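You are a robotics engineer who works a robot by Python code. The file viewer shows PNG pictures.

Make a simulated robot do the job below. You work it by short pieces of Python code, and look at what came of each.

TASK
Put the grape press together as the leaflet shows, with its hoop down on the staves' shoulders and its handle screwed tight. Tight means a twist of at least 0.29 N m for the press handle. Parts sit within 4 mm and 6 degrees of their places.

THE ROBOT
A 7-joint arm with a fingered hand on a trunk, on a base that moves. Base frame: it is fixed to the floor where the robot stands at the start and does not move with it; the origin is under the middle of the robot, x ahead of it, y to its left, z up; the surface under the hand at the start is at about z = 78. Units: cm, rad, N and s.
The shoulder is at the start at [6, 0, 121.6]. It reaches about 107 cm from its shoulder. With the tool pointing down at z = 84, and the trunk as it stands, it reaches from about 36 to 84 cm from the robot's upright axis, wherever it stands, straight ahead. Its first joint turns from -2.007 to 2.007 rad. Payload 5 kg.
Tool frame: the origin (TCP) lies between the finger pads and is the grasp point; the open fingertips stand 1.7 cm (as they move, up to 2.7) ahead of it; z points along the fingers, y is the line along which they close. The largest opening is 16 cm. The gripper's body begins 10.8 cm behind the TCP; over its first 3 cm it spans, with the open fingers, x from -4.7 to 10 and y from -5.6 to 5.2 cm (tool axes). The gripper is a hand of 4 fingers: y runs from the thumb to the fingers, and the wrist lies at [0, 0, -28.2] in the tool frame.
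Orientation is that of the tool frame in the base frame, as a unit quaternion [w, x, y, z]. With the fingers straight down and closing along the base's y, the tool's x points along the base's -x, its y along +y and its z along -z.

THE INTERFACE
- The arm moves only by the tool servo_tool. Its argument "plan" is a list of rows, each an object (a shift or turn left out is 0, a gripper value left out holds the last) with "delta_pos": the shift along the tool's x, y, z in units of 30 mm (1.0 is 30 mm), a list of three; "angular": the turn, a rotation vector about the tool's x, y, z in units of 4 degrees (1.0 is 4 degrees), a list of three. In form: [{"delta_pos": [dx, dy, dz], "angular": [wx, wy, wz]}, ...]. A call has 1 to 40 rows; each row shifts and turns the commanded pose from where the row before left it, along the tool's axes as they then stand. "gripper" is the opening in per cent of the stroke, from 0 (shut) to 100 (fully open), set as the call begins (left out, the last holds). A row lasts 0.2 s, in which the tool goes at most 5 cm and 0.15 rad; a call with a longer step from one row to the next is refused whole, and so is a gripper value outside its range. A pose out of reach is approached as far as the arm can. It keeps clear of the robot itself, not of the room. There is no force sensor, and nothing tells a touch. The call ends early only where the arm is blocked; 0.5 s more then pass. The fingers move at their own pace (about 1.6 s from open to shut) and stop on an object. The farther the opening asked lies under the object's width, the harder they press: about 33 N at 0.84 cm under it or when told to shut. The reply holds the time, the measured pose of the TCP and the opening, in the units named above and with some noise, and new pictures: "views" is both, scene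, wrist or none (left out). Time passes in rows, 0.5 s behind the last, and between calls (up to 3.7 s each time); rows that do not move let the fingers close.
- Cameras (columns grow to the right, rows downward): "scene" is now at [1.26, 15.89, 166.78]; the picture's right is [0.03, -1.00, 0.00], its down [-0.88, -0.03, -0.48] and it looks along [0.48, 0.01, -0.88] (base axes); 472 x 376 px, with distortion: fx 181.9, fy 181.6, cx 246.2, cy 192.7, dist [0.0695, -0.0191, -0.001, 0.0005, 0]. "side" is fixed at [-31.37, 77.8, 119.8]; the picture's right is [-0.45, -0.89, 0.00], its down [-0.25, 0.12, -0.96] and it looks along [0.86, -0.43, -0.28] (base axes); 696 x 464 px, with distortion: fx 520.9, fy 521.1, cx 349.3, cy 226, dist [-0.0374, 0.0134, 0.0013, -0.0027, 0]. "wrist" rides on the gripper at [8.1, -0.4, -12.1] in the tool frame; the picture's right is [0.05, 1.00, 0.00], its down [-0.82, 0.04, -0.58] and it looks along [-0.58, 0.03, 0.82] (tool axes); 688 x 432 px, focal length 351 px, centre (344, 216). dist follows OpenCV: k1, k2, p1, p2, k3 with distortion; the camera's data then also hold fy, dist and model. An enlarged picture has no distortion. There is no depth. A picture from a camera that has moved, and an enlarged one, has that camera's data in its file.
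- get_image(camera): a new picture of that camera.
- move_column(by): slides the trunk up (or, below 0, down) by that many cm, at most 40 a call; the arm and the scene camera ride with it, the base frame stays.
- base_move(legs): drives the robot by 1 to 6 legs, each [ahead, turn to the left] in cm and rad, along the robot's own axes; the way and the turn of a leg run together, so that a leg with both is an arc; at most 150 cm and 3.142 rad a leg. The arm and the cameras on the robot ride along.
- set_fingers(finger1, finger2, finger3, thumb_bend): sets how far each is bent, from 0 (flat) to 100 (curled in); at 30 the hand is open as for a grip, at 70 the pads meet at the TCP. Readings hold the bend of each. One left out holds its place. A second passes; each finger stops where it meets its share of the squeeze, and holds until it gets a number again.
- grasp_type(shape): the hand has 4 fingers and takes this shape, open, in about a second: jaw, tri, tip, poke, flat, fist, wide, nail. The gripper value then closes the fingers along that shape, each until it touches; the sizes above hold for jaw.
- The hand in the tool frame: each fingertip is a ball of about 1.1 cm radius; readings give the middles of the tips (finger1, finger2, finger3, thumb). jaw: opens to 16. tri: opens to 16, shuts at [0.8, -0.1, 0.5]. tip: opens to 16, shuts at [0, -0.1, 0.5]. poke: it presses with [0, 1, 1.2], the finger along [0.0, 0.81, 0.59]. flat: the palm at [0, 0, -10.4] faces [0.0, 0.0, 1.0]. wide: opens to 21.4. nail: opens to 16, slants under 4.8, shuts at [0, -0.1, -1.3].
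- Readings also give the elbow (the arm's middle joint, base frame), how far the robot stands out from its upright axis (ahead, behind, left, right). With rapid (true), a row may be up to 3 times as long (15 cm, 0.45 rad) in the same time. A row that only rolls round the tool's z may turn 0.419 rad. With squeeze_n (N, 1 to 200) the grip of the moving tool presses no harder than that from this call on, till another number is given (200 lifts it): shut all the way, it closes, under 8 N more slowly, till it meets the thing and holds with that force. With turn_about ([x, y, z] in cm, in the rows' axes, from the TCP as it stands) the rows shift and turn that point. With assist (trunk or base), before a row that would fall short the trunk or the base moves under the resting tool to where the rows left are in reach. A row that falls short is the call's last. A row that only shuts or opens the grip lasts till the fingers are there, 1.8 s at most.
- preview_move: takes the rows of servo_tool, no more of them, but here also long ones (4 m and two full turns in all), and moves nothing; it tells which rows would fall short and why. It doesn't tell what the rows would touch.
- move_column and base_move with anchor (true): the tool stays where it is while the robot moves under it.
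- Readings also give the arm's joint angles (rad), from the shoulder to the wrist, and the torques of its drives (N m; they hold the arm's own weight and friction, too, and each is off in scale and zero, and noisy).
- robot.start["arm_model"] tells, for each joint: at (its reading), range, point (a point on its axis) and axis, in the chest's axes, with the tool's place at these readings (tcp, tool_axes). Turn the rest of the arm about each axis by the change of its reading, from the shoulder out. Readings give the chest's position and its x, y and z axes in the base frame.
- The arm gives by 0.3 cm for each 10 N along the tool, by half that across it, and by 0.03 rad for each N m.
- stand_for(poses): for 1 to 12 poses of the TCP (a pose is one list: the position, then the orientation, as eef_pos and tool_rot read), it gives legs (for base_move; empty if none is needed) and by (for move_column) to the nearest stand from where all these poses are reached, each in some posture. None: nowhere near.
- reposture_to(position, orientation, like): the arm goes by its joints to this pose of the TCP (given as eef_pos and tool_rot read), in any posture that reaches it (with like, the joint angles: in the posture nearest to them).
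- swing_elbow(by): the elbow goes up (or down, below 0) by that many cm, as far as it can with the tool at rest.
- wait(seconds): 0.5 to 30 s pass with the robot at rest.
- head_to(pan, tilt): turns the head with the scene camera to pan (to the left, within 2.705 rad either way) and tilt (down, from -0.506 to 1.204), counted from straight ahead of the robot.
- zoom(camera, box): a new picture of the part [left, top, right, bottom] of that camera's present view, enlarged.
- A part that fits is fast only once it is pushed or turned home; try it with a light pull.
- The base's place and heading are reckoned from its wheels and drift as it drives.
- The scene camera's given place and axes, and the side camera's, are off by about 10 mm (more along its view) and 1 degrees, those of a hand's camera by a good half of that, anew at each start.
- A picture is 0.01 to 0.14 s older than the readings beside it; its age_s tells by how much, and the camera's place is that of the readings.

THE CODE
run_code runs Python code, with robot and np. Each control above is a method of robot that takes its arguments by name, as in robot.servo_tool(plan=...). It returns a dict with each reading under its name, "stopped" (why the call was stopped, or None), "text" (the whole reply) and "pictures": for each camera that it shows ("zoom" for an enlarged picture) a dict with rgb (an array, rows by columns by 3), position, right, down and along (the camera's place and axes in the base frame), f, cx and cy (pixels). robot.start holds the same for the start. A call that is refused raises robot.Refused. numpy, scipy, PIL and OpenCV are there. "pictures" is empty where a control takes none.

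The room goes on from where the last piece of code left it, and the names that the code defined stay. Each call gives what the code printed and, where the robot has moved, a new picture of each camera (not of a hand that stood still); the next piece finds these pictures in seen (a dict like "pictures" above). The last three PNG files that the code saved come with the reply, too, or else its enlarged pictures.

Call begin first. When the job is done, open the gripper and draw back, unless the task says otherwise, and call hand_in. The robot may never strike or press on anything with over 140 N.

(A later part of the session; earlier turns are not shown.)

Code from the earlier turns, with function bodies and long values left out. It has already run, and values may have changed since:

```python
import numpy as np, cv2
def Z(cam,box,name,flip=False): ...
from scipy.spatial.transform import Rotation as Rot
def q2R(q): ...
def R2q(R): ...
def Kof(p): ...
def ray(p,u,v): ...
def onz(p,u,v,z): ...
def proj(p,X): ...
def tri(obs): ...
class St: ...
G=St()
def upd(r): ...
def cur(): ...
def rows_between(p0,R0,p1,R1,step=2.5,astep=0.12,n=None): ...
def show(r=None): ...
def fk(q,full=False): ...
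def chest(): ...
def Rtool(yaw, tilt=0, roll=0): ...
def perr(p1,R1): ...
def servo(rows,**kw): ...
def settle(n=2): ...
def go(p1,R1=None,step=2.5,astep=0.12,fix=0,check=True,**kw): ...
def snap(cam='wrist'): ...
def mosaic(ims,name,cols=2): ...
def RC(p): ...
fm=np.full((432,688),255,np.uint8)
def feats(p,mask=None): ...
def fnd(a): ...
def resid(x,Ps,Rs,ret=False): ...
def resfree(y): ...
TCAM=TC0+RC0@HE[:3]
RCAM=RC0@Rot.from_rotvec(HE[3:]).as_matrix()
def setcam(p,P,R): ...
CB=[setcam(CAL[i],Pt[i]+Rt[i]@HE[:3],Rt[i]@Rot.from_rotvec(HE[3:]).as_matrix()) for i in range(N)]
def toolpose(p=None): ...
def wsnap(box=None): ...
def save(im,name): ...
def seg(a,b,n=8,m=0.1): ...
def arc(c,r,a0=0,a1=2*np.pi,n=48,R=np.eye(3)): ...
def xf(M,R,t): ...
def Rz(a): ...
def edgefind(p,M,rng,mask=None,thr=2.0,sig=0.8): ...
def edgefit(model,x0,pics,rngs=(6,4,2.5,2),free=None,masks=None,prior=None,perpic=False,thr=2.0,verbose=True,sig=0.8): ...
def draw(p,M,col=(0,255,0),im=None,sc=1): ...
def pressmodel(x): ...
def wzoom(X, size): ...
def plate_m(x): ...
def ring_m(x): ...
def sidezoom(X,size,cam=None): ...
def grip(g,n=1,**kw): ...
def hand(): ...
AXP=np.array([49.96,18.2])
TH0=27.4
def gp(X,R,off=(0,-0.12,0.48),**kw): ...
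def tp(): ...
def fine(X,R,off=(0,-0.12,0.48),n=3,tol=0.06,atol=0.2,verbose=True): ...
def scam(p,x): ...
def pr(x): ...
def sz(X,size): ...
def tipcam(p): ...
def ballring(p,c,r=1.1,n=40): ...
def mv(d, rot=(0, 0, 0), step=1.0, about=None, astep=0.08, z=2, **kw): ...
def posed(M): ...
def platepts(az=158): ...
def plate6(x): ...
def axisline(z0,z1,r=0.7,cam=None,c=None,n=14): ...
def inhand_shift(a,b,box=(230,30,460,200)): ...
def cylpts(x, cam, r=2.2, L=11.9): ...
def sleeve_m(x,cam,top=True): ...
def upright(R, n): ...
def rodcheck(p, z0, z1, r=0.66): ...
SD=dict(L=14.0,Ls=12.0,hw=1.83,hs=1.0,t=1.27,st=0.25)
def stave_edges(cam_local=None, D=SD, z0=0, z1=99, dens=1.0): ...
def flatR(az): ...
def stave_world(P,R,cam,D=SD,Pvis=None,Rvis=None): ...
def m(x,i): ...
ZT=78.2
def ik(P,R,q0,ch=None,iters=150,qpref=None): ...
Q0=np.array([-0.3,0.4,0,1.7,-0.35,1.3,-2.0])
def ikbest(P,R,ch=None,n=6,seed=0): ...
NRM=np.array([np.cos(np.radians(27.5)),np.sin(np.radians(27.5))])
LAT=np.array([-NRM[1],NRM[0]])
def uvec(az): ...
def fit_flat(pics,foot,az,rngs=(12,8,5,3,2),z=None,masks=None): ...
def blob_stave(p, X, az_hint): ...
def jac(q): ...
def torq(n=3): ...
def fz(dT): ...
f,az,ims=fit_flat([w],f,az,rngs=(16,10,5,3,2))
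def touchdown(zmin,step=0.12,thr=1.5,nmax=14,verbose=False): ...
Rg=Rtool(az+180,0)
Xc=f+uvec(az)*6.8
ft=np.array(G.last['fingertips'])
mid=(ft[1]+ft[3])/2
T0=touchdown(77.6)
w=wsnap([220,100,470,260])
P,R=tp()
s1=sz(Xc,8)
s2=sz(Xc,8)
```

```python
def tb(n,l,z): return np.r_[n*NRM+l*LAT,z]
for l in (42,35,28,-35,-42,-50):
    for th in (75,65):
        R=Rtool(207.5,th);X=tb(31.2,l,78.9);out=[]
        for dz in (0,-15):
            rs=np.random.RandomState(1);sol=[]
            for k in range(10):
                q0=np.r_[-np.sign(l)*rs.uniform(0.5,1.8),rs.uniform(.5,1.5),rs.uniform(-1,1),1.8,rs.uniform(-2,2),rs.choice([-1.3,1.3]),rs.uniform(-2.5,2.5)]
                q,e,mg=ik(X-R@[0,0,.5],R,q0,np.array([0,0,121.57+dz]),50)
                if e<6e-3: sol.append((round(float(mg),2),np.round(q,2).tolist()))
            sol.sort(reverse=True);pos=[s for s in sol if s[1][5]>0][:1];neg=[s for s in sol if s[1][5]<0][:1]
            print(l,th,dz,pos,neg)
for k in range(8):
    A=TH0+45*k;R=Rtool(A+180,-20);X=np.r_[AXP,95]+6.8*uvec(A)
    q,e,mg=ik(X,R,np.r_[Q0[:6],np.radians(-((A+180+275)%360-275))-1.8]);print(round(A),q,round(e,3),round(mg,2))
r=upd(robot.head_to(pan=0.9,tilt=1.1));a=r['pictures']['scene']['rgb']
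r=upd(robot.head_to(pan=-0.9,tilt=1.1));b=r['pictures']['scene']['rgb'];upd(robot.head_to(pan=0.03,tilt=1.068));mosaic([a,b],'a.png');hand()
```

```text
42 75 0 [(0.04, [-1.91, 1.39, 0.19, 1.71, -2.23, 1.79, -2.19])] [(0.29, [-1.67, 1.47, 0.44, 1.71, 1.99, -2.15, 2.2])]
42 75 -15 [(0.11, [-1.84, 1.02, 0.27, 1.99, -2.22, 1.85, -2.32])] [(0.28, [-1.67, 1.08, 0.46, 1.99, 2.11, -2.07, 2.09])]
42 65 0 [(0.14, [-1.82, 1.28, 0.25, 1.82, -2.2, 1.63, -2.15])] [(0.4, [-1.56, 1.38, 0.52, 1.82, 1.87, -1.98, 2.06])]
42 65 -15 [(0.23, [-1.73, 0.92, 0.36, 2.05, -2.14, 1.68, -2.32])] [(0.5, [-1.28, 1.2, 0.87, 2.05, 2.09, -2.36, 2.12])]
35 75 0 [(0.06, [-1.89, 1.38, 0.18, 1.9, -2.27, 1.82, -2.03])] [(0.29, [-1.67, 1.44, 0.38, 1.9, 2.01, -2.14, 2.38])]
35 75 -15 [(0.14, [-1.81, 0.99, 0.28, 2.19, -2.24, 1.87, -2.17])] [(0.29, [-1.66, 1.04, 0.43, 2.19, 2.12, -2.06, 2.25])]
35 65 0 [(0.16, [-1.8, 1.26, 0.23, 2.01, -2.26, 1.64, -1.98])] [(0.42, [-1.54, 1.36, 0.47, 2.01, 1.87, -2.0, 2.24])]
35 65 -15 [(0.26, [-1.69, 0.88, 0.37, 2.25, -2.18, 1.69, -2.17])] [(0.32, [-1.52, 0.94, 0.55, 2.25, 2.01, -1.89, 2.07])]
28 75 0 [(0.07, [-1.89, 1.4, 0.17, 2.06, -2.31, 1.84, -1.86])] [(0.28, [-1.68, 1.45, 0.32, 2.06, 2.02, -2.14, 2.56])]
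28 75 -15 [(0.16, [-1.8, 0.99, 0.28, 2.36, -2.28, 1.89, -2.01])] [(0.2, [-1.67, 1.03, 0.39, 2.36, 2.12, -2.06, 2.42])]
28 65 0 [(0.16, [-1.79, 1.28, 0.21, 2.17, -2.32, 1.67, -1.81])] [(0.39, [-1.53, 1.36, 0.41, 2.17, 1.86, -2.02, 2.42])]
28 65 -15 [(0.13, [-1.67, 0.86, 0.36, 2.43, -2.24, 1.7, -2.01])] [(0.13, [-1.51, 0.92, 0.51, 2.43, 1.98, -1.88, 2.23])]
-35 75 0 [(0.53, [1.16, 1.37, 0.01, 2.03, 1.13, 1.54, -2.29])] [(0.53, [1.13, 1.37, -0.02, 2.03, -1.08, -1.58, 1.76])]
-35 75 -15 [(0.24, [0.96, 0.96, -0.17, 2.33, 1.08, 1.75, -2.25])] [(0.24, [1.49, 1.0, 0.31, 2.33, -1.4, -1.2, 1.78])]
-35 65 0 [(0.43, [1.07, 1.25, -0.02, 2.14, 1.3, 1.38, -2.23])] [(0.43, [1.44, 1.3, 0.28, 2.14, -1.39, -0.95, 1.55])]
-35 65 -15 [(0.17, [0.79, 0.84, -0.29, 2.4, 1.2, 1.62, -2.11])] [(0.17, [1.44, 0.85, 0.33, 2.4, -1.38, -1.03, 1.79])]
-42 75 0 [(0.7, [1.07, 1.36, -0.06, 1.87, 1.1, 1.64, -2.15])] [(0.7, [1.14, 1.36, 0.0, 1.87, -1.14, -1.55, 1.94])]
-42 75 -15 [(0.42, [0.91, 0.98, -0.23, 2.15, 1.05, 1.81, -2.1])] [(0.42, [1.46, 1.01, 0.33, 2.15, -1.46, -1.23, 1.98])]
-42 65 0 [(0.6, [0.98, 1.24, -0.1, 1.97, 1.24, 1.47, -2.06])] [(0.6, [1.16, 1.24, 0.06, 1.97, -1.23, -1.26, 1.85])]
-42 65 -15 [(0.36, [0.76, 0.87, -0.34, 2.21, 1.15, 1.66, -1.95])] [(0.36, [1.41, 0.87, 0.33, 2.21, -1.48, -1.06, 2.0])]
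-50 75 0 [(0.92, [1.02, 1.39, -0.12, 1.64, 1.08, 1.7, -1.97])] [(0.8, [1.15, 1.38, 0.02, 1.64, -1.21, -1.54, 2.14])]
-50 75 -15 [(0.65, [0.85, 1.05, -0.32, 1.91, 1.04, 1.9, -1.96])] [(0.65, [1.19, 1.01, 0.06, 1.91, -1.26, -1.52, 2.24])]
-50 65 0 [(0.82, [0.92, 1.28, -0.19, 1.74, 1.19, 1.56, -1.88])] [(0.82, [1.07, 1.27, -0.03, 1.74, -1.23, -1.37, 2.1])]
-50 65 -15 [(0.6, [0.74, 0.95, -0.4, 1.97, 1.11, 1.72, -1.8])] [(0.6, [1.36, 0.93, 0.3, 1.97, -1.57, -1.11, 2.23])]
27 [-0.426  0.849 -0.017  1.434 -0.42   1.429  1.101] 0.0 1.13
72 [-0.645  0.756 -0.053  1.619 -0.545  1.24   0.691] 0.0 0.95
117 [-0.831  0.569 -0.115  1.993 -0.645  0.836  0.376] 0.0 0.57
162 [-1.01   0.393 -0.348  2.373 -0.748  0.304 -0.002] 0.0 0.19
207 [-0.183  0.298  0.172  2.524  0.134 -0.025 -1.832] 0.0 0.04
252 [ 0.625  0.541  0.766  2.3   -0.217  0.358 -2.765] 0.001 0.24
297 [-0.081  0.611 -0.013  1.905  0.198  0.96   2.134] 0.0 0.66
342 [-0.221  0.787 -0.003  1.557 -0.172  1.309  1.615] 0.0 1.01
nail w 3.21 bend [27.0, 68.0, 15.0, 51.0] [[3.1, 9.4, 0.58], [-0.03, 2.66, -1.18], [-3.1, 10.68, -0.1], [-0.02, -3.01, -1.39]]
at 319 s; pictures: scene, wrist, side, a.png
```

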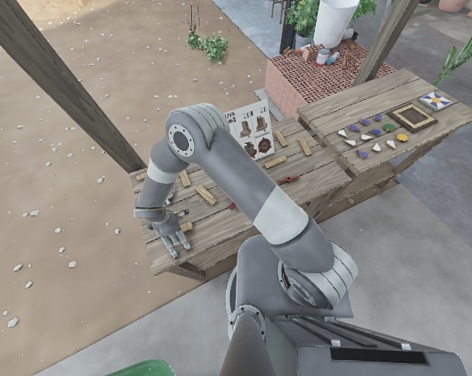

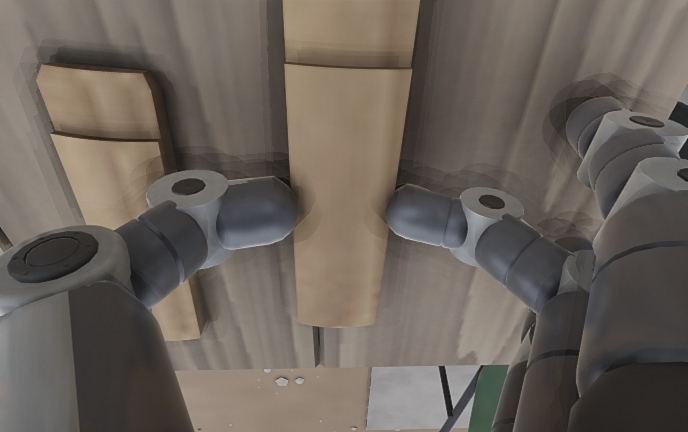

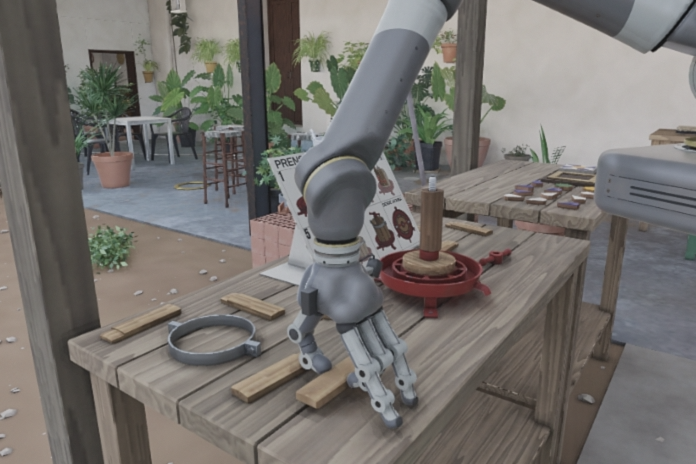

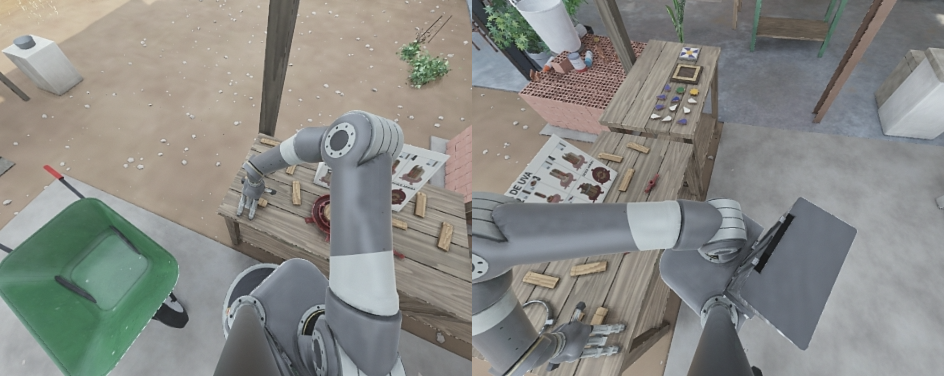

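```python
def tcam(p): return setcam(p,TCAM,RCAM)
def fit_held(pics,P0,R0,rngs=(10,6,4,2.5),masks=None,sp=0.4,sr=4.0,sel=None,verbose=True):
    # pose of the held stave in the tool frame, from wrist pictures
    tp_=[tcam(p) for p in pics];E=stave_edges(R0.T@(TCAM-P0))
    if sel is not None: E=E[sel(E)]
    piv=R0.T@(np.array([0,0,0.])-P0)
    def pose(x):
        R=Rot.from_rotvec(np.radians(x[3:6])).as_matrix()@R0;return x[:3]+P0+R0@piv-R@piv,R
    m=lambda x:xf(E,*pose(x)[::-1])
    x=edgefit(m,np.zeros(6),tp_,rngs=rngs,masks=masks,prior=lambda x:np.r_[x[:3]/sp,x[3:]/sr]*0.5,verbose=verbose)
    P,R=pose(x);return P,R,[draw(p,m(x)) for p in tp_],x
w=wsnap()
R0=w['R'].T@flatR(az);P0=w['R'].T@(f+[0,0,1.55]-w['tcp'])
Ph,Rh,ims,x=fit_held([w],P0,R0,sel=lambda E:(abs(E[:,2]-6.8)>1.6));print(Ph,x)
mv([0,0,6],step=1.2);hand()
go([33,40,106],Rtool(80,0),step=2,astep=0.07);go([46,12,107],Rtool(50,0),step=2.5,astep=0.07);go(tb(42,-40,103),Rtool(27.5,0),step=2.5,astep=0.07);go(tb(40,-44,90),Rtool(27.5,0),step=2);hand();show()
w2=wsnap();Ph2,Rh2,ims2,x=fit_held([w2],Ph,Rh,sel=lambda E:(abs(E[:,2]-6.8)>1.6));print(Ph2,x)
mosaic(ims+ims2,'a.png')
```

```text
fit n 54 of 61 med 0.21 inl 0.98
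[-6.875 -0.102 -0.207] [-0.012  0.177  0.129 -0.239  0.211  0.063]
nail w 3.21 bend [27.0, 68.0, 15.0, 51.0] [[3.1, 9.4, 0.58], [-0.03, 2.66, -1.18], [-3.1, 10.68, -0.1], [-0.02, -3.01, -1.39]]
nail w 3.19 bend [27.0, 68.0, 15.0, 51.0] [[3.1, 9.4, 0.58], [-0.03, 2.66, -1.18], [-3.1, 10.68, -0.1], [-0.02, -3.01, -1.39]]
{'t': 331.5, 'eef_pos': [55.67, -20.4, 89.89], 'tool_rot': [-0.001, -0.238, 0.971, 0.004], 'width': 3.19, 'joint angles': [0.52, 0.721, 0.162, 1.827, -0.363, 0.71, -2.485], 'stopped': None}
fit n 54 of 61 med 0.3 inl 0.93
[-6.93  -0.086 -0.125] [-0.056  0.019  0.112 -1.761 -0.282 -0.028]
at 331 s; pictures: scene, wrist, side, a.png
```

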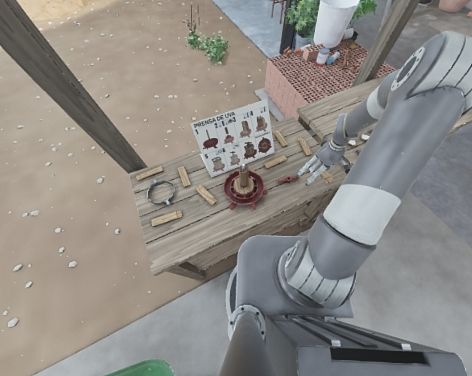

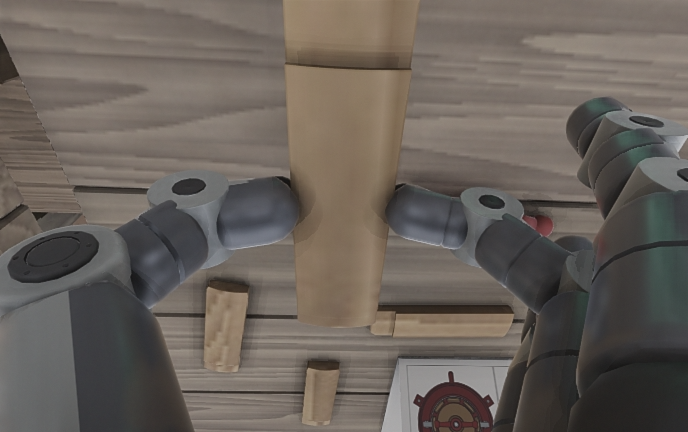

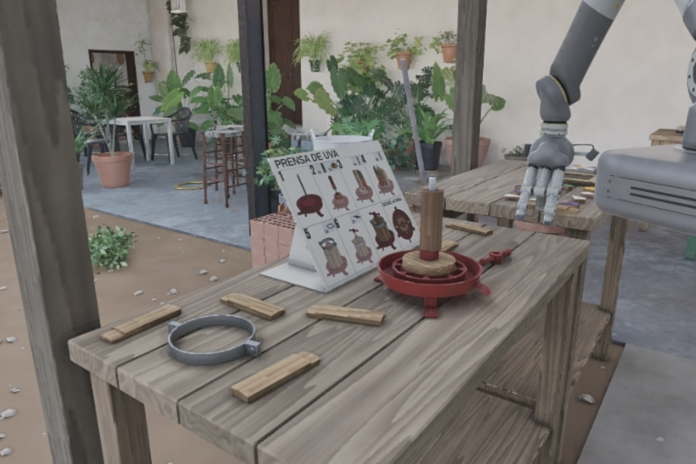

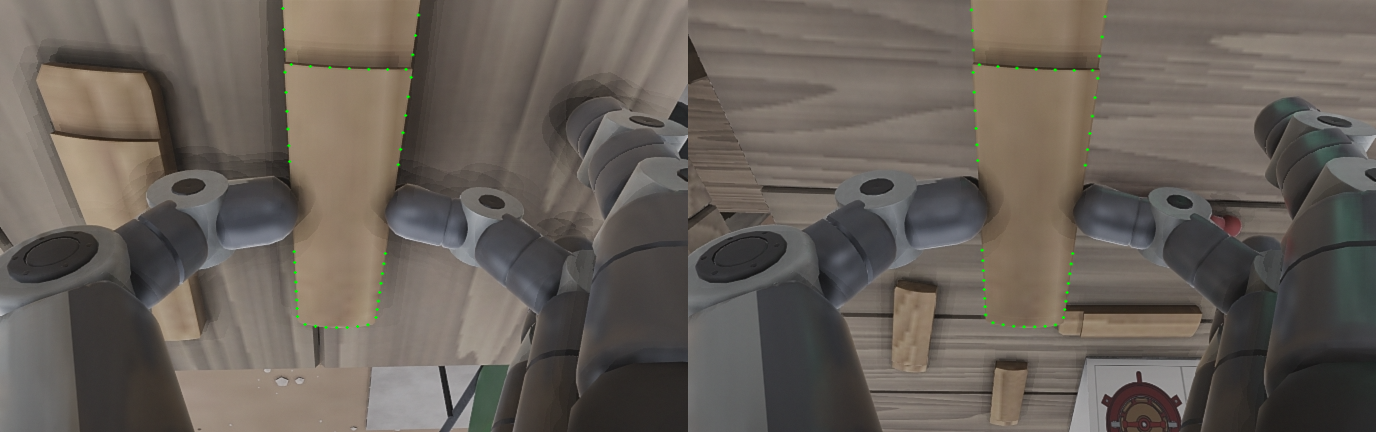

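```python
for i in (0,6,8,9,1,15):
    try:
        x=edgefit(lambda x:seg(tb(x[0]+x[1]*(-14),-58,78),tb(x[0]+x[1]*24,-20,78),40),[33.2,0],[CB[i]],rngs=(8,4,2),masks=[fm]);print(i,x)
    except Exception as e: print(i,e)
def place_pose(P_in,R_in,Pw,Rw):
    R=Rw@R_in.T;return np.array(Pw)-R@P_in,R
Pt_,Rt_=place_pose(Ph,Rh,tb(42.6,-44,ZT+2.0),flatR(207.5));print(Pt_,Rt_)
go(Pt_,Rt_,step=1.5);hand()
grip(16);settle(4);hand()
save(sz(Pt_,16),'a.png')
```

```text
fit n 28 of 40 med 0.28 inl 0.89
0 [32.95   0.016]
fit n 38 of 40 med 0.26 inl 0.89
6 [32.861 -0.006]
fit n 32 of 40 med 0.11 inl 0.97
8 [32.819  0.002]
fit n 30 of 40 med 0.29 inl 0.9
9 [33.01  -0.011]
fit n 32 of 40 med 0.25 inl 0.84
1 [33.031 -0.001]
fit n 28 of 40 med 0.19 inl 1.0
15 [32.805  0.002]
[ 51.952 -22.429  79.987] [[-0.888 -0.46  -0.005]
 [-0.46   0.888  0.013]
 [-0.001  0.014 -1.   ]]
nail w 3.19 bend [27.0, 68.0, 15.0, 51.0] [[3.1, 9.4, 0.58], [-0.03, 2.66, -1.18], [-3.1, 10.68, -0.1], [-0.02, -3.01, -1.39]]
nail w 3.19 bend [27.0, 68.0, 15.0, 51.0] [[3.1, 9.4, 0.58], [-0.03, 2.66, -1.18], [-3.1, 10.68, -0.1], [-0.02, -3.01, -1.39]]
at 335 s; pictures: scene, wrist, side, a.png
```

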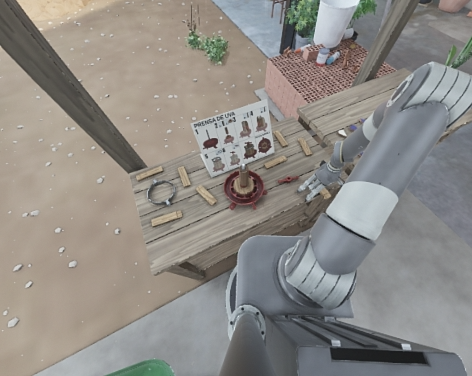

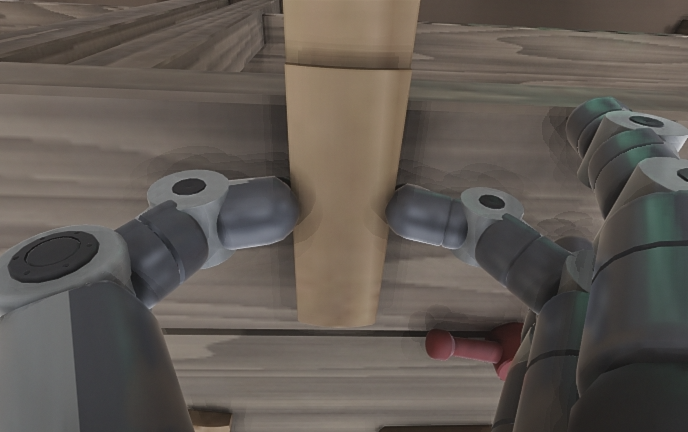

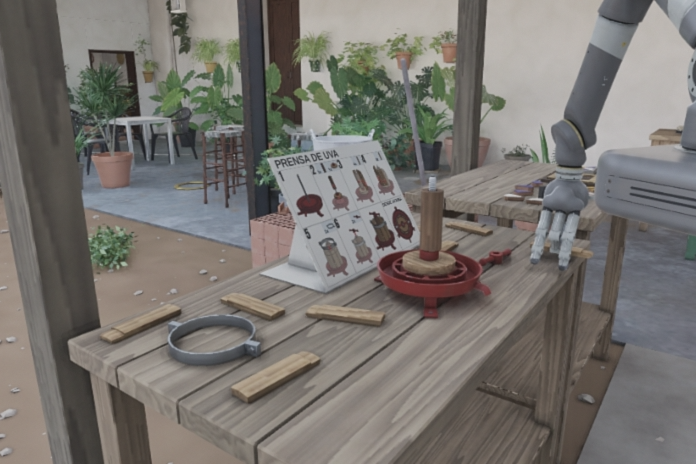

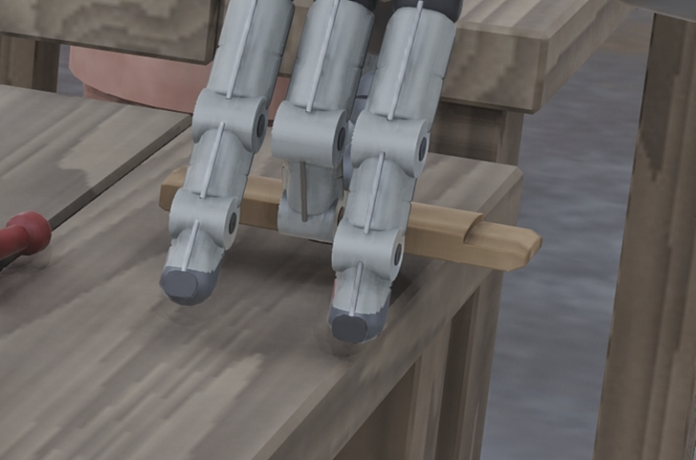

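```python
mv(np.r_[-0.2*NRM,-0.1]);T0=torq(3)
for i in range(10):
    mv([0,0,-0.22],z=1);F=fz(torq(1)-T0);P,R=tp();zb=(P+R@(Ph+Rh@[0,0,7]))[2];print(round(zb,2),round(F,1),G.last['bend'],G.last['width'])
    if F>6 or zb<ZT+0.08: break
save(sz(Pt_,12),'a.png')
```

```text
79.79 -0.7 [27.0, 68.0, 15.0, 51.0] 3.19
79.59 -1.1 [27.0, 68.0, 15.0, 51.0] 3.19
79.43 2.4 [27.0, 68.0, 15.0, 51.0] 3.19
79.31 3.7 [26.0, 68.0, 15.0, 51.0] 3.19
79.2 6.5 [26.0, 68.0, 15.0, 51.0] 3.19
at 340 s; pictures: scene, wrist, side, a.png
```

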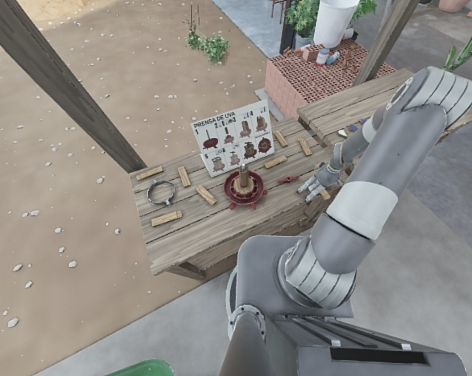

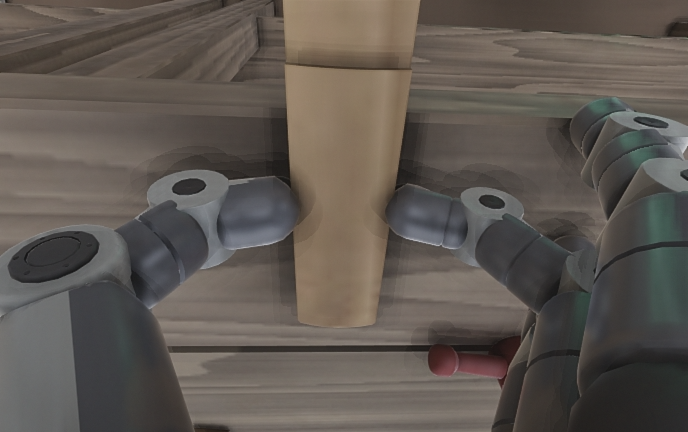

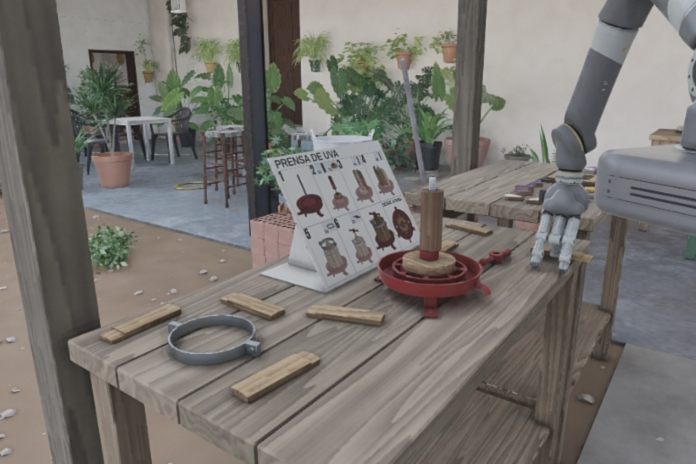

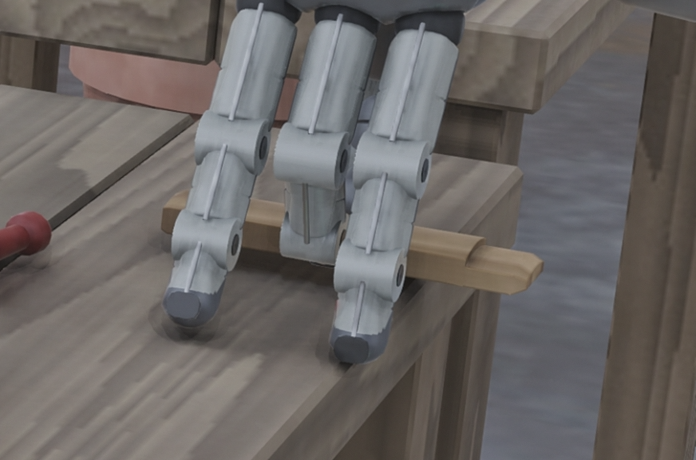

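```python
mv([0,0,0.2]);upd(robot.set_fingers(finger1=0,finger3=0));hand();settle(3);hand()
w2=wsnap();Ph2,Rh2,ims2,x=fit_held([w2],Ph,Rh,sel=lambda E:(abs(E[:,2]-6.8)>1.6));print(Ph2,x,fz(torq(2)-T0))
save(sz(Pt_,12),'a.png')
```

```text
fingers w 13.05 bend [12.0, 68.0, 11.0, 51.0] [[2.89, 11.34, -0.56], [-0.03, 2.66, -1.18], [-2.98, 11.3, -0.43], [-0.02, -3.01, -1.39]]
fingers w 13.3 bend [10.0, 68.0, 11.0, 51.0] [[2.99, 11.52, -0.75], [-0.03, 2.66, -1.18], [-2.98, 11.3, -0.43], [-0.02, -3.01, -1.39]]
fit n 54 of 61 med 0.05 inl 0.96
[-6.899 -0.085 -0.206] [-0.024  0.015  0.011 -0.813 -0.096 -0.036] -0.014640646336983745
at 343 s; pictures: scene, wrist, side, a.png
```

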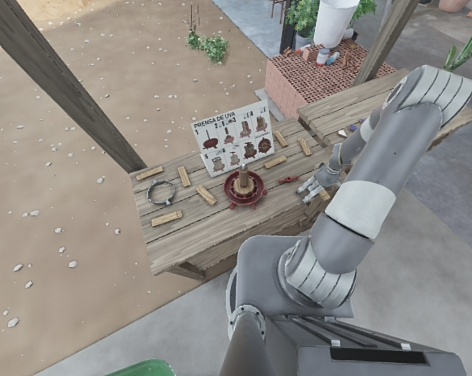

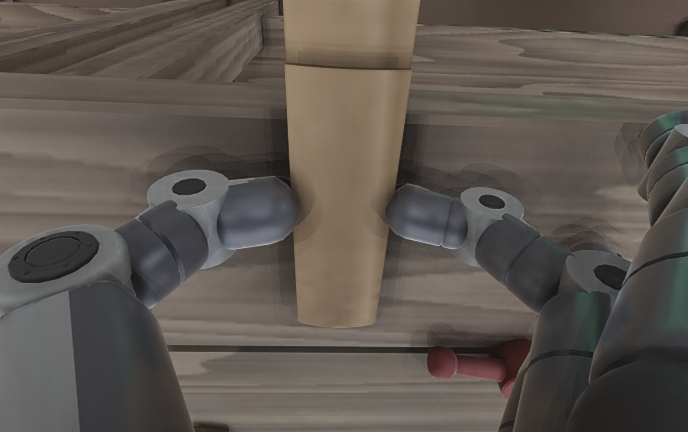

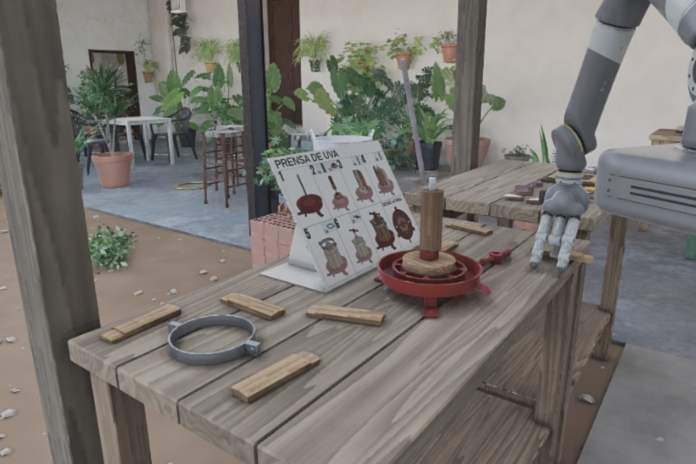

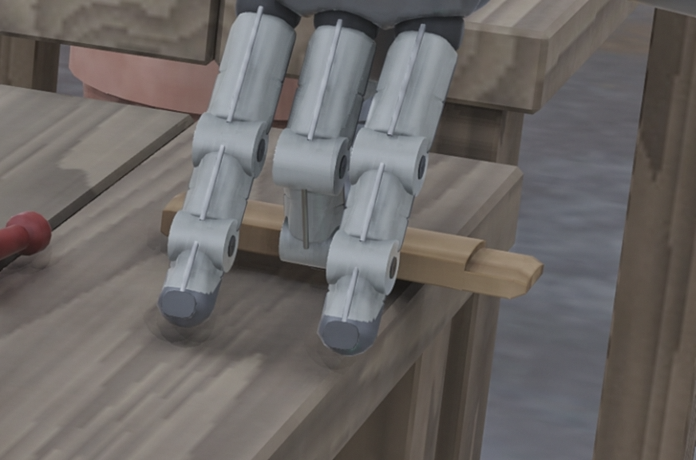

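```python
P,R=tp();mv([0,0,0],rot=-3*R[:,0],about=P+R@[0,0,-0.2]);mv([0,0,-0.3]);T0=torq(3)
for i in range(10):
    mv([0,0,-0.15],z=1);F=fz(torq(1)-T0);P,R=tp();zb=(P+R@(Ph+Rh@[0,0,7]))[2];print(round(zb,2),round(F,1),G.last['bend'])
    if F>1.5 or zb<ZT+0.05: break
mv([0,0,0.12])
servo([{'delta_pos':[0,0,0]}]*2+[{'delta_pos':[0,0,-0.1]}]*2,gripper=28);hand()
mv([0,0,8],step=1.5);hand()
```

```text
78.66 0.1 [10.0, 68.0, 11.0, 51.0]
78.49 0.1 [10.0, 68.0, 11.0, 51.0]
78.32 0.2 [10.0, 68.0, 11.0, 51.0]
78.25 1.8 [10.0, 67.0, 11.0, 51.0]
nail w 4.71 bend [2.0, 63.0, 6.0, 47.0] [[2.99, 12.46, -1.48], [0.02, 3.29, -1.17], [-2.96, 11.85, -0.87], [0.05, -3.55, -1.4]]
nail w 4.71 bend [2.0, 63.0, 5.0, 47.0] [[2.99, 12.46, -1.48], [0.02, 3.29, -1.17], [-3.02, 11.92, -1.01], [0.05, -3.55, -1.4]]
at 354 s; pictures: scene, wrist, side
```

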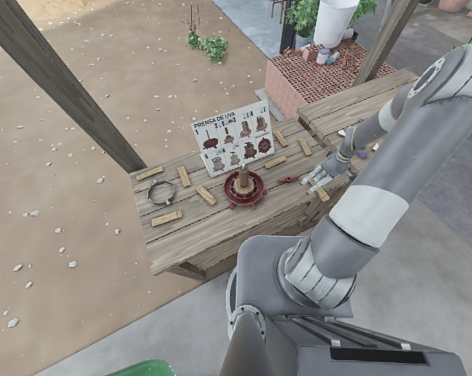

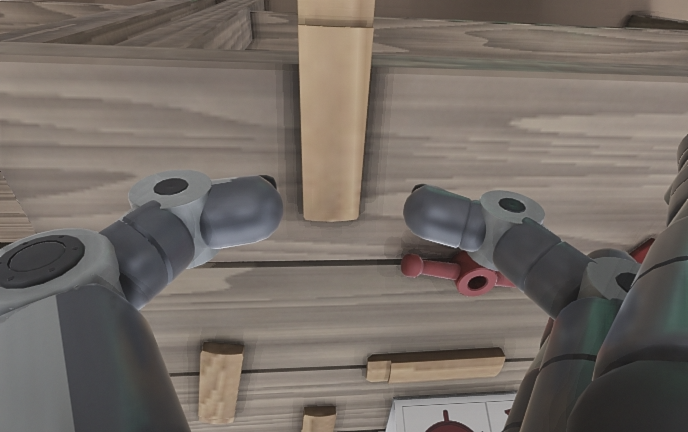

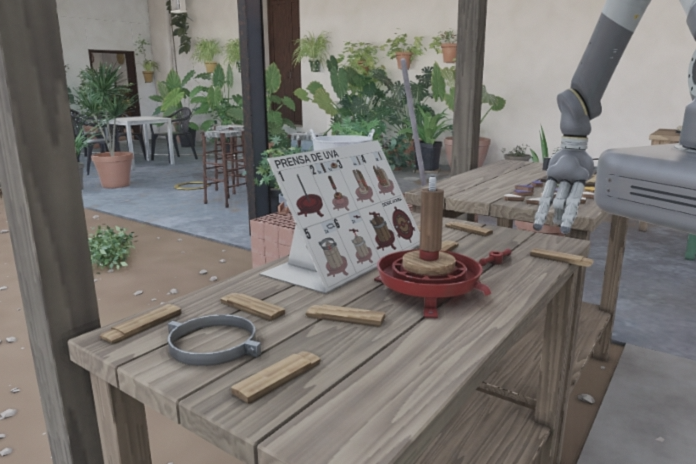

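```python
def repost(P,R,like=None):
    kw={} if like is None else {'like':[float(x) for x in like]}
    r=upd(robot.reposture_to(position=[float(x) for x in P],orientation=R2q(R),**kw))
    if r['stopped']: raise RuntimeError(r['stopped'])
    return r
def jpath(q0,q1,n=7):
    c,Rc=chest()
    for t in np.linspace(0,1,n):
        p,R,pts,ax=fk(np.array(q0)*(1-t)+np.array(q1)*t,True);print(np.round(p+c,0),'z axis',R[:,2].round(2),'wrist',np.round(pts[5]+c,0))
go(tb(33,-44,100),Rtool(27.5,0));upd(robot.grasp_type(shape='tip'));grip(36,squeeze_n=200)
RO=Rtool(207.5,75);PA=tb(26,-44,96)
qA,e,mg=ik(PA,RO,[1.07,1.2,-0.06,1.87,1.1,1.64,-2.15]);print(qA,e,mg);jpath(G.last['joint angles'],qA)
repost(PA,RO,qA);show()
gp(tb(24,-44,81),RO,step=2);settle();show()
w=wsnap([210,60,480,320]);f,az,ims=fit_flat([w],tb(42.4,-44,ZT),207.5,rngs=(20,12,6,3,2));print(f,az,f[:2]@NRM,f[:2]@LAT);save(ims[0],'a.png')
```

```text
[ 1.17   0.923 -0.082  2.103  0.919  1.665 -1.963] 0.00012595786068247635 0.4623956681799233
[ 50. -24. 100.] z axis [-0.  0. -1.] wrist [ 50. -24. 128.]
[ 44. -21.  96.] z axis [-0.08  0.26 -0.96] wrist [ 46. -29. 123.]
[ 41. -18.  95.] z axis [-0.04  0.52 -0.85] wrist [ 42. -33. 119.]
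[ 40. -16.  95.] z axis [ 0.12  0.7  -0.7 ] wrist [ 37. -36. 115.]
[ 41. -17.  96.] z axis [ 0.37  0.76 -0.53] wrist [ 31. -38. 111.]
[ 43. -20.  96.] z axis [ 0.63  0.67 -0.38] wrist [ 25. -39. 107.]
[ 43. -27.  96.] z axis [ 0.86  0.45 -0.26] wrist [ 19. -40. 103.]
{'t': 361.9, 'eef_pos': [43.4, -27.18, 95.93], 'tool_rot': [-0.148, 0.77, 0.19, 0.591], 'width': 5.83, 'joint angles': [1.185, 0.929, -0.066, 2.096, 0.913, 1.651, -1.951], 'stopped': None}
{'t': 364.5, 'eef_pos': [41.23, -27.86, 81.11], 'tool_rot': [-0.144, 0.771, 0.186, 0.592], 'width': 5.83, 'joint angles': [1.246, 1.312, -0.056, 1.841, 0.923, 1.627, -2.077], 'stopped': None}
fit n 47 of 73 med 0.42 inl 0.87
[ 57.616 -19.597  78.2  ] 207.5216847719412 42.057474146811394 -43.986510179370654
at 365 s; pictures: scene, wrist, side, a.png
```

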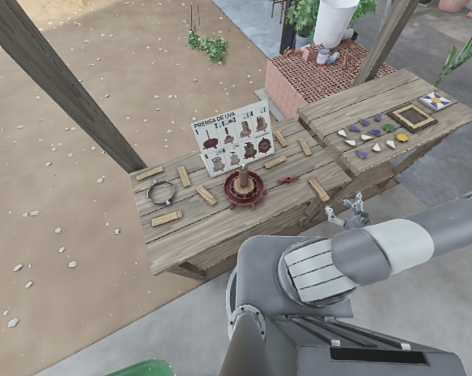

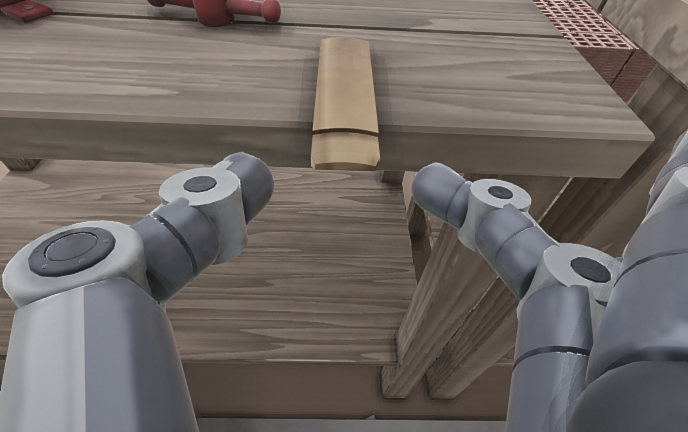

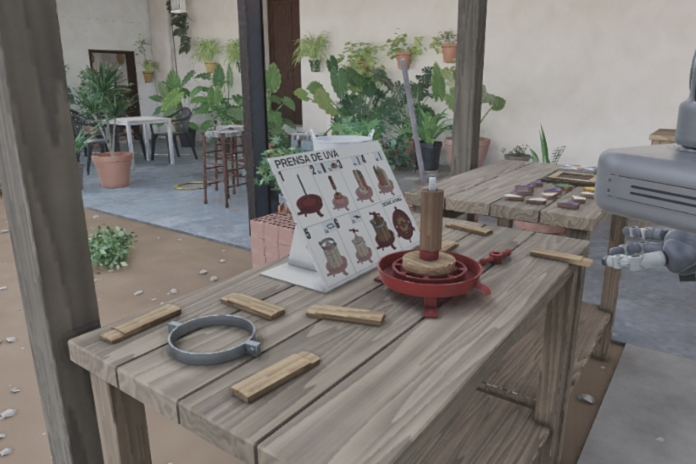

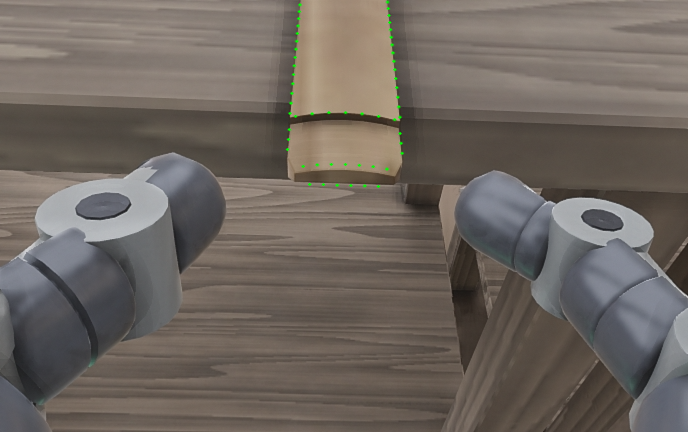

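```python
w=wsnap([160,20,530,250])
m=lambda x:stave_world(x[:3],flatR(x[3]),w,SD,f,flatR(az))
x=edgefit(m,np.r_[f,az],[w],rngs=(8,5,3,2));print(x,x[:2]@NRM);im0=draw(w,m(x))
Xg=np.r_[x[:2],ZT]+uvec(x[3])*11.2+[0,0,0.6];print(Xg[:2]@NRM)
RO=Rtool(x[3],75)
gp(Xg-np.r_[NRM,0]*3.5,RO,step=1.2);gp(Xg,RO,step=0.8);fine(Xg,RO,n=2,atol=0.5)
s1=sz(Xg,10);w=wsnap([200,20,490,230])
P,R=w['tcp'],w['R'];im=draw(s1,np.r_[stave_world(np.r_[x[:2],ZT],flatR(x[3]),s1),ballring(s1,P+R@np.array(G.last['fingertips'][3]),0.9)])
mosaic([im0,draw(w,stave_world(x[:3],flatR(x[3]),w)),im,s1['rgb']],'a.png')
```

```text
fit n 68 of 73 med 0.24 inl 0.97
[ 57.828 -19.5    78.043 207.509] 42.289879095471
31.0898792262756
fine 2 [ 0.143 -0.036  0.023] [-0.026 -0.033 -0.107]
at 369 s; pictures: scene, wrist, side, a.png
```

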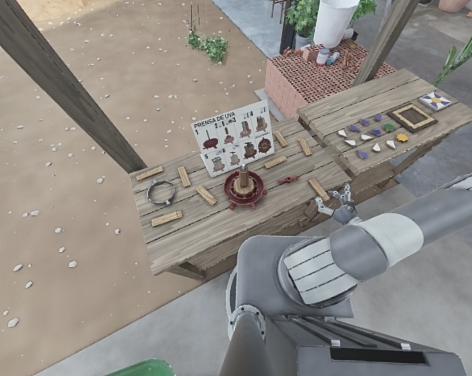

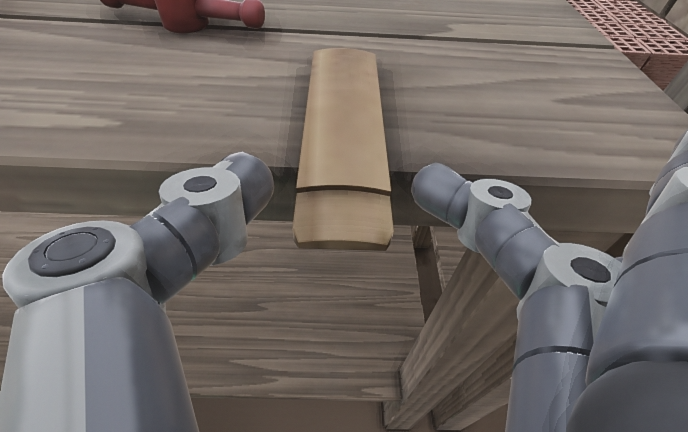

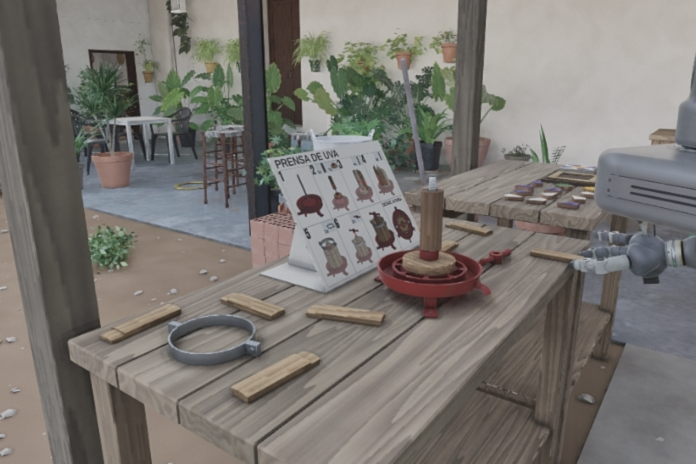

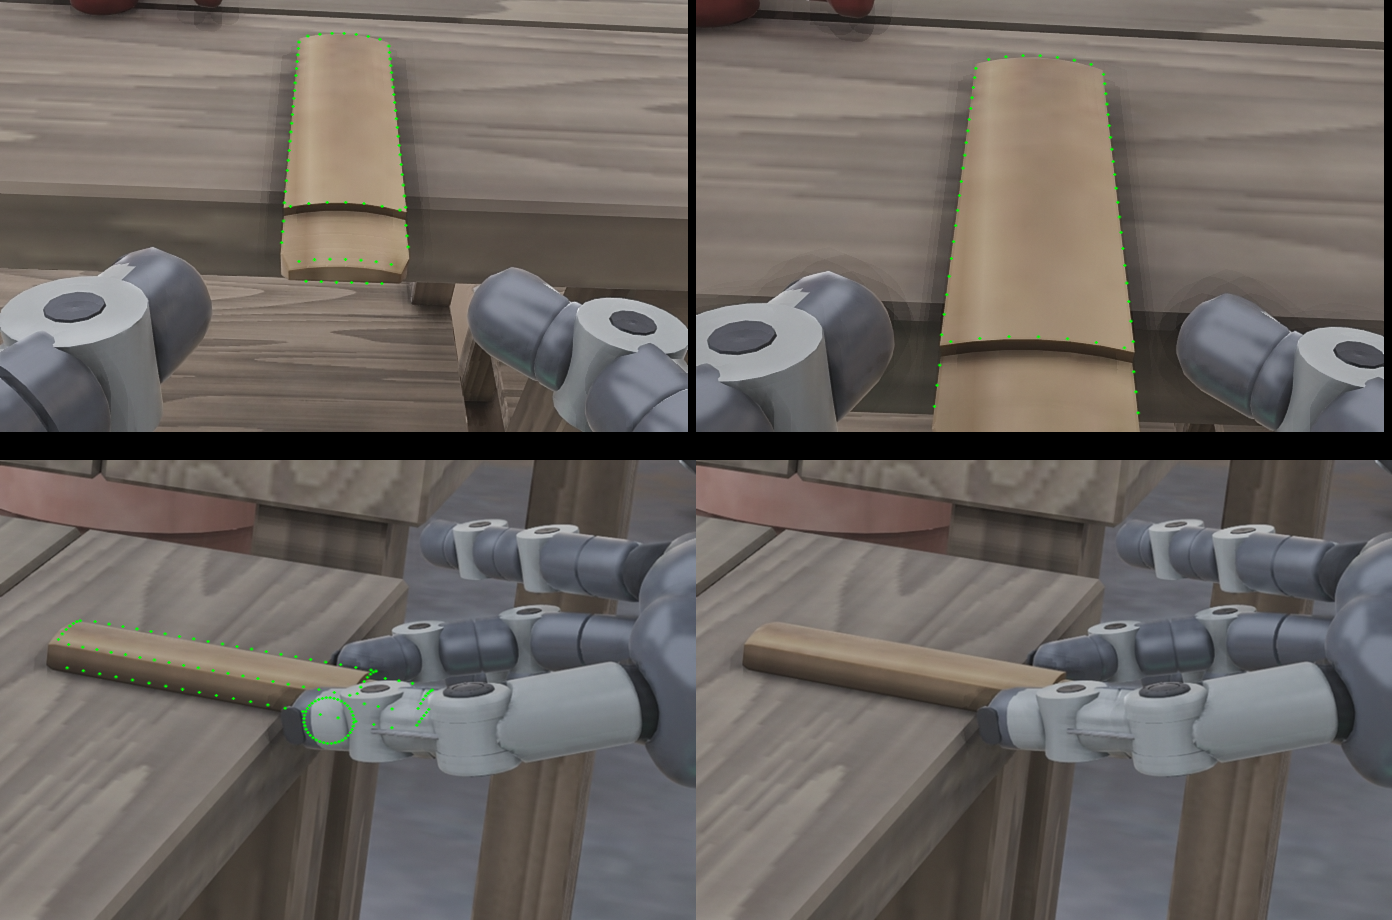

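```python
grip(27,squeeze_n=8);grip(0);settle(3);hand();servo([{'delta_pos':[0,0,0]}]*3,squeeze_n=20);hand()
w=wsnap([170,10,520,260])
R0=w['R'].T@flatR(x[3]);P0=w['R'].T@(x[:3]-w['tcp'])
selO=lambda E:(abs(E[:,2]-11.2)>1.3)&(E[:,2]<13.9)|((abs(E[:,2]-11.86)<0.01)&(abs(E[:,1])<1.3))
Ph,Rh,im1,xx=fit_held([w],P0,R0,sel=selO);print(Ph,xx)
mv([0,0,1.5],step=0.5);settle(5);hand()
w=wsnap([170,10,520,260]);Ph,Rh,im2,xx=fit_held([w],Ph,Rh,sel=selO);print(Ph,xx,Rh)
print('pinch in stave frame',[Rh.T@(np.array(G.last['fingertips'][k])-Ph) for k in(1,3)])
mosaic(im1+im2+[sz(Xg,10)['rgb']],'a.png')
```

```text
tip w 3.36 bend [22.0, 62.0, 20.0, 61.0] [[3.12, 9.98, 0.2], [-0.01, 2.76, 0.61], [-2.98, 10.45, 0.08], [0.06, -3.06, 0.41]]
tip w 3.31 bend [26.0, 63.0, 26.0, 61.0] [[2.98, 9.63, 0.36], [0.02, 2.55, 0.56], [-2.93, 9.58, 0.46], [-0.04, -2.87, 0.39]]
fit n 56 of 50 med 0.02 inl 0.98
[ 2.19  -0.104 11.389] [-0.022  0.001 -0.16   0.029 -0.191 -0.017]
tip w 3.31 bend [26.0, 63.0, 27.0, 61.0] [[3.04, 9.45, 0.45], [0.02, 2.55, 0.56], [-2.93, 9.51, 0.35], [-0.04, -2.87, 0.39]]
fit n 54 of 50 med 0.14 inl 0.94
[ 1.94  -0.1   11.527] [-0.039 -0.002  0.1   -0.065 -1.055 -0.192] [[ 0.971 -0.004 -0.238]
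 [-0.003 -1.     0.005]
 [-0.238 -0.004 -0.971]]
pinch in stave frame [array([ 0.739, -2.595, 11.122]), array([ 0.738,  2.826, 11.274])]
at 374 s; pictures: scene, wrist, side, a.png
```

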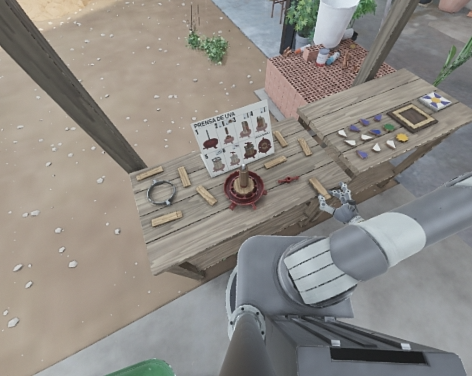

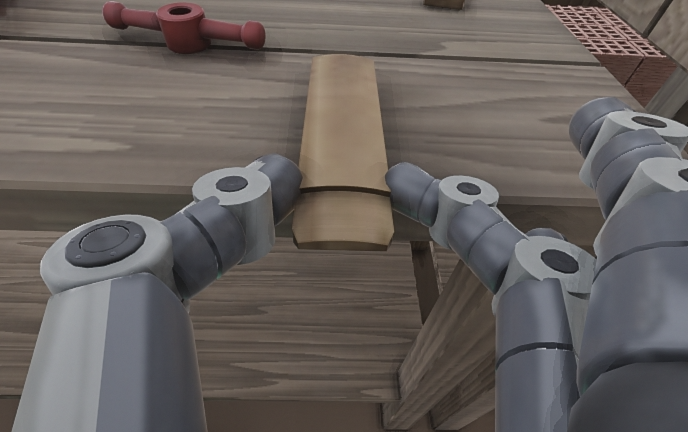

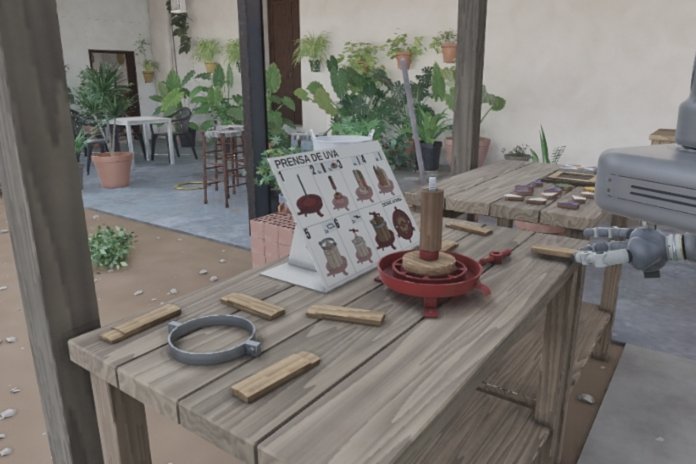

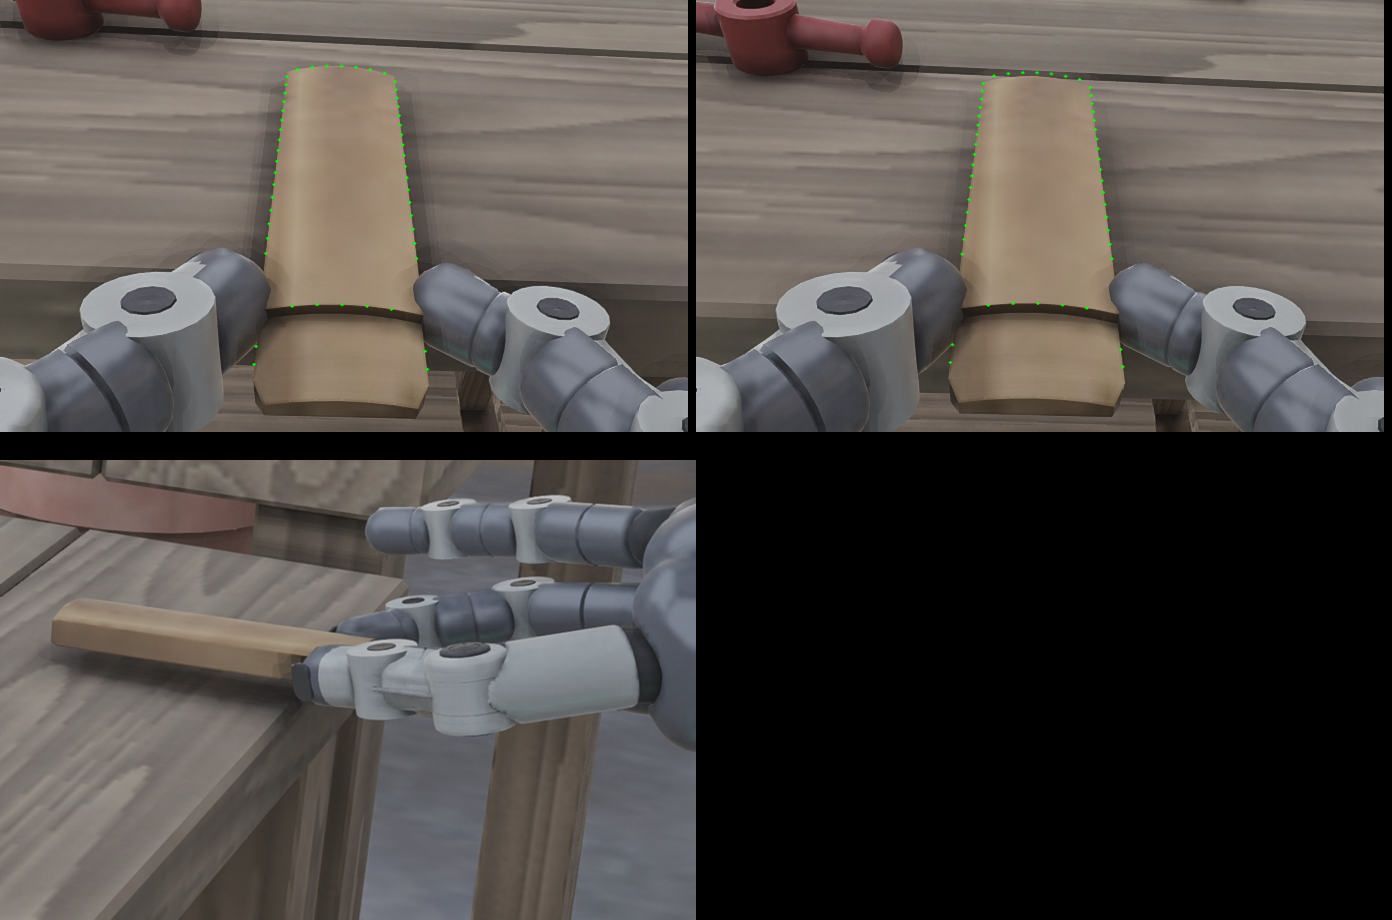

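```python
gp(tb(35,-44,88),Rtool(207.5,72),step=2);gp(tb(41,-44,97),Rtool(207.5,50),step=2,astep=0.1);show()
gp(tb(45,-42,100),Rtool(207.5,-12),step=2,astep=0.09);show();hand()
w=wsnap([170,10,520,260]);Ph,Rh,im2,xx=fit_held([w],Ph,Rh,sel=selO,rngs=(20,12,6,3,2));print(Ph,xx,Rh);save(im2[0],'a.png')
```

```text
{'t': 377.8, 'eef_pos': [56.47, -20.27, 97.27], 'tool_rot': [-0.099, 0.879, 0.216, 0.413], 'width': 3.31, 'joint angles': [0.637, 0.635, -0.15, 2.154, 1.339, 1.049, -1.382], 'stopped': None}
{'t': 380.9, 'eef_pos': [59.33, -16.75, 100.46], 'tool_rot': [0.024, 0.966, 0.236, -0.104], 'width': 3.28, 'joint angles': [-0.243, 0.792, -0.696, 1.574, 0.003, 1.293, 0.206], 'stopped': None}
tip w 3.28 bend [26.0, 63.0, 27.0, 61.0] [[3.04, 9.45, 0.45], [0.02, 2.55, 0.56], [-2.93, 9.51, 0.35], [-0.04, -2.87, 0.39]]
fit n 56 of 50 med 0.06 inl 1.0
[ 2.056 -0.123 11.465] [ 0.022 -0.009 -0.046  0.137  0.463  0.368] [[ 0.969  0.002 -0.246]
 [ 0.004 -1.     0.006]
 [-0.246 -0.007 -0.969]]
at 381 s; pictures: scene, wrist, side, a.png
```

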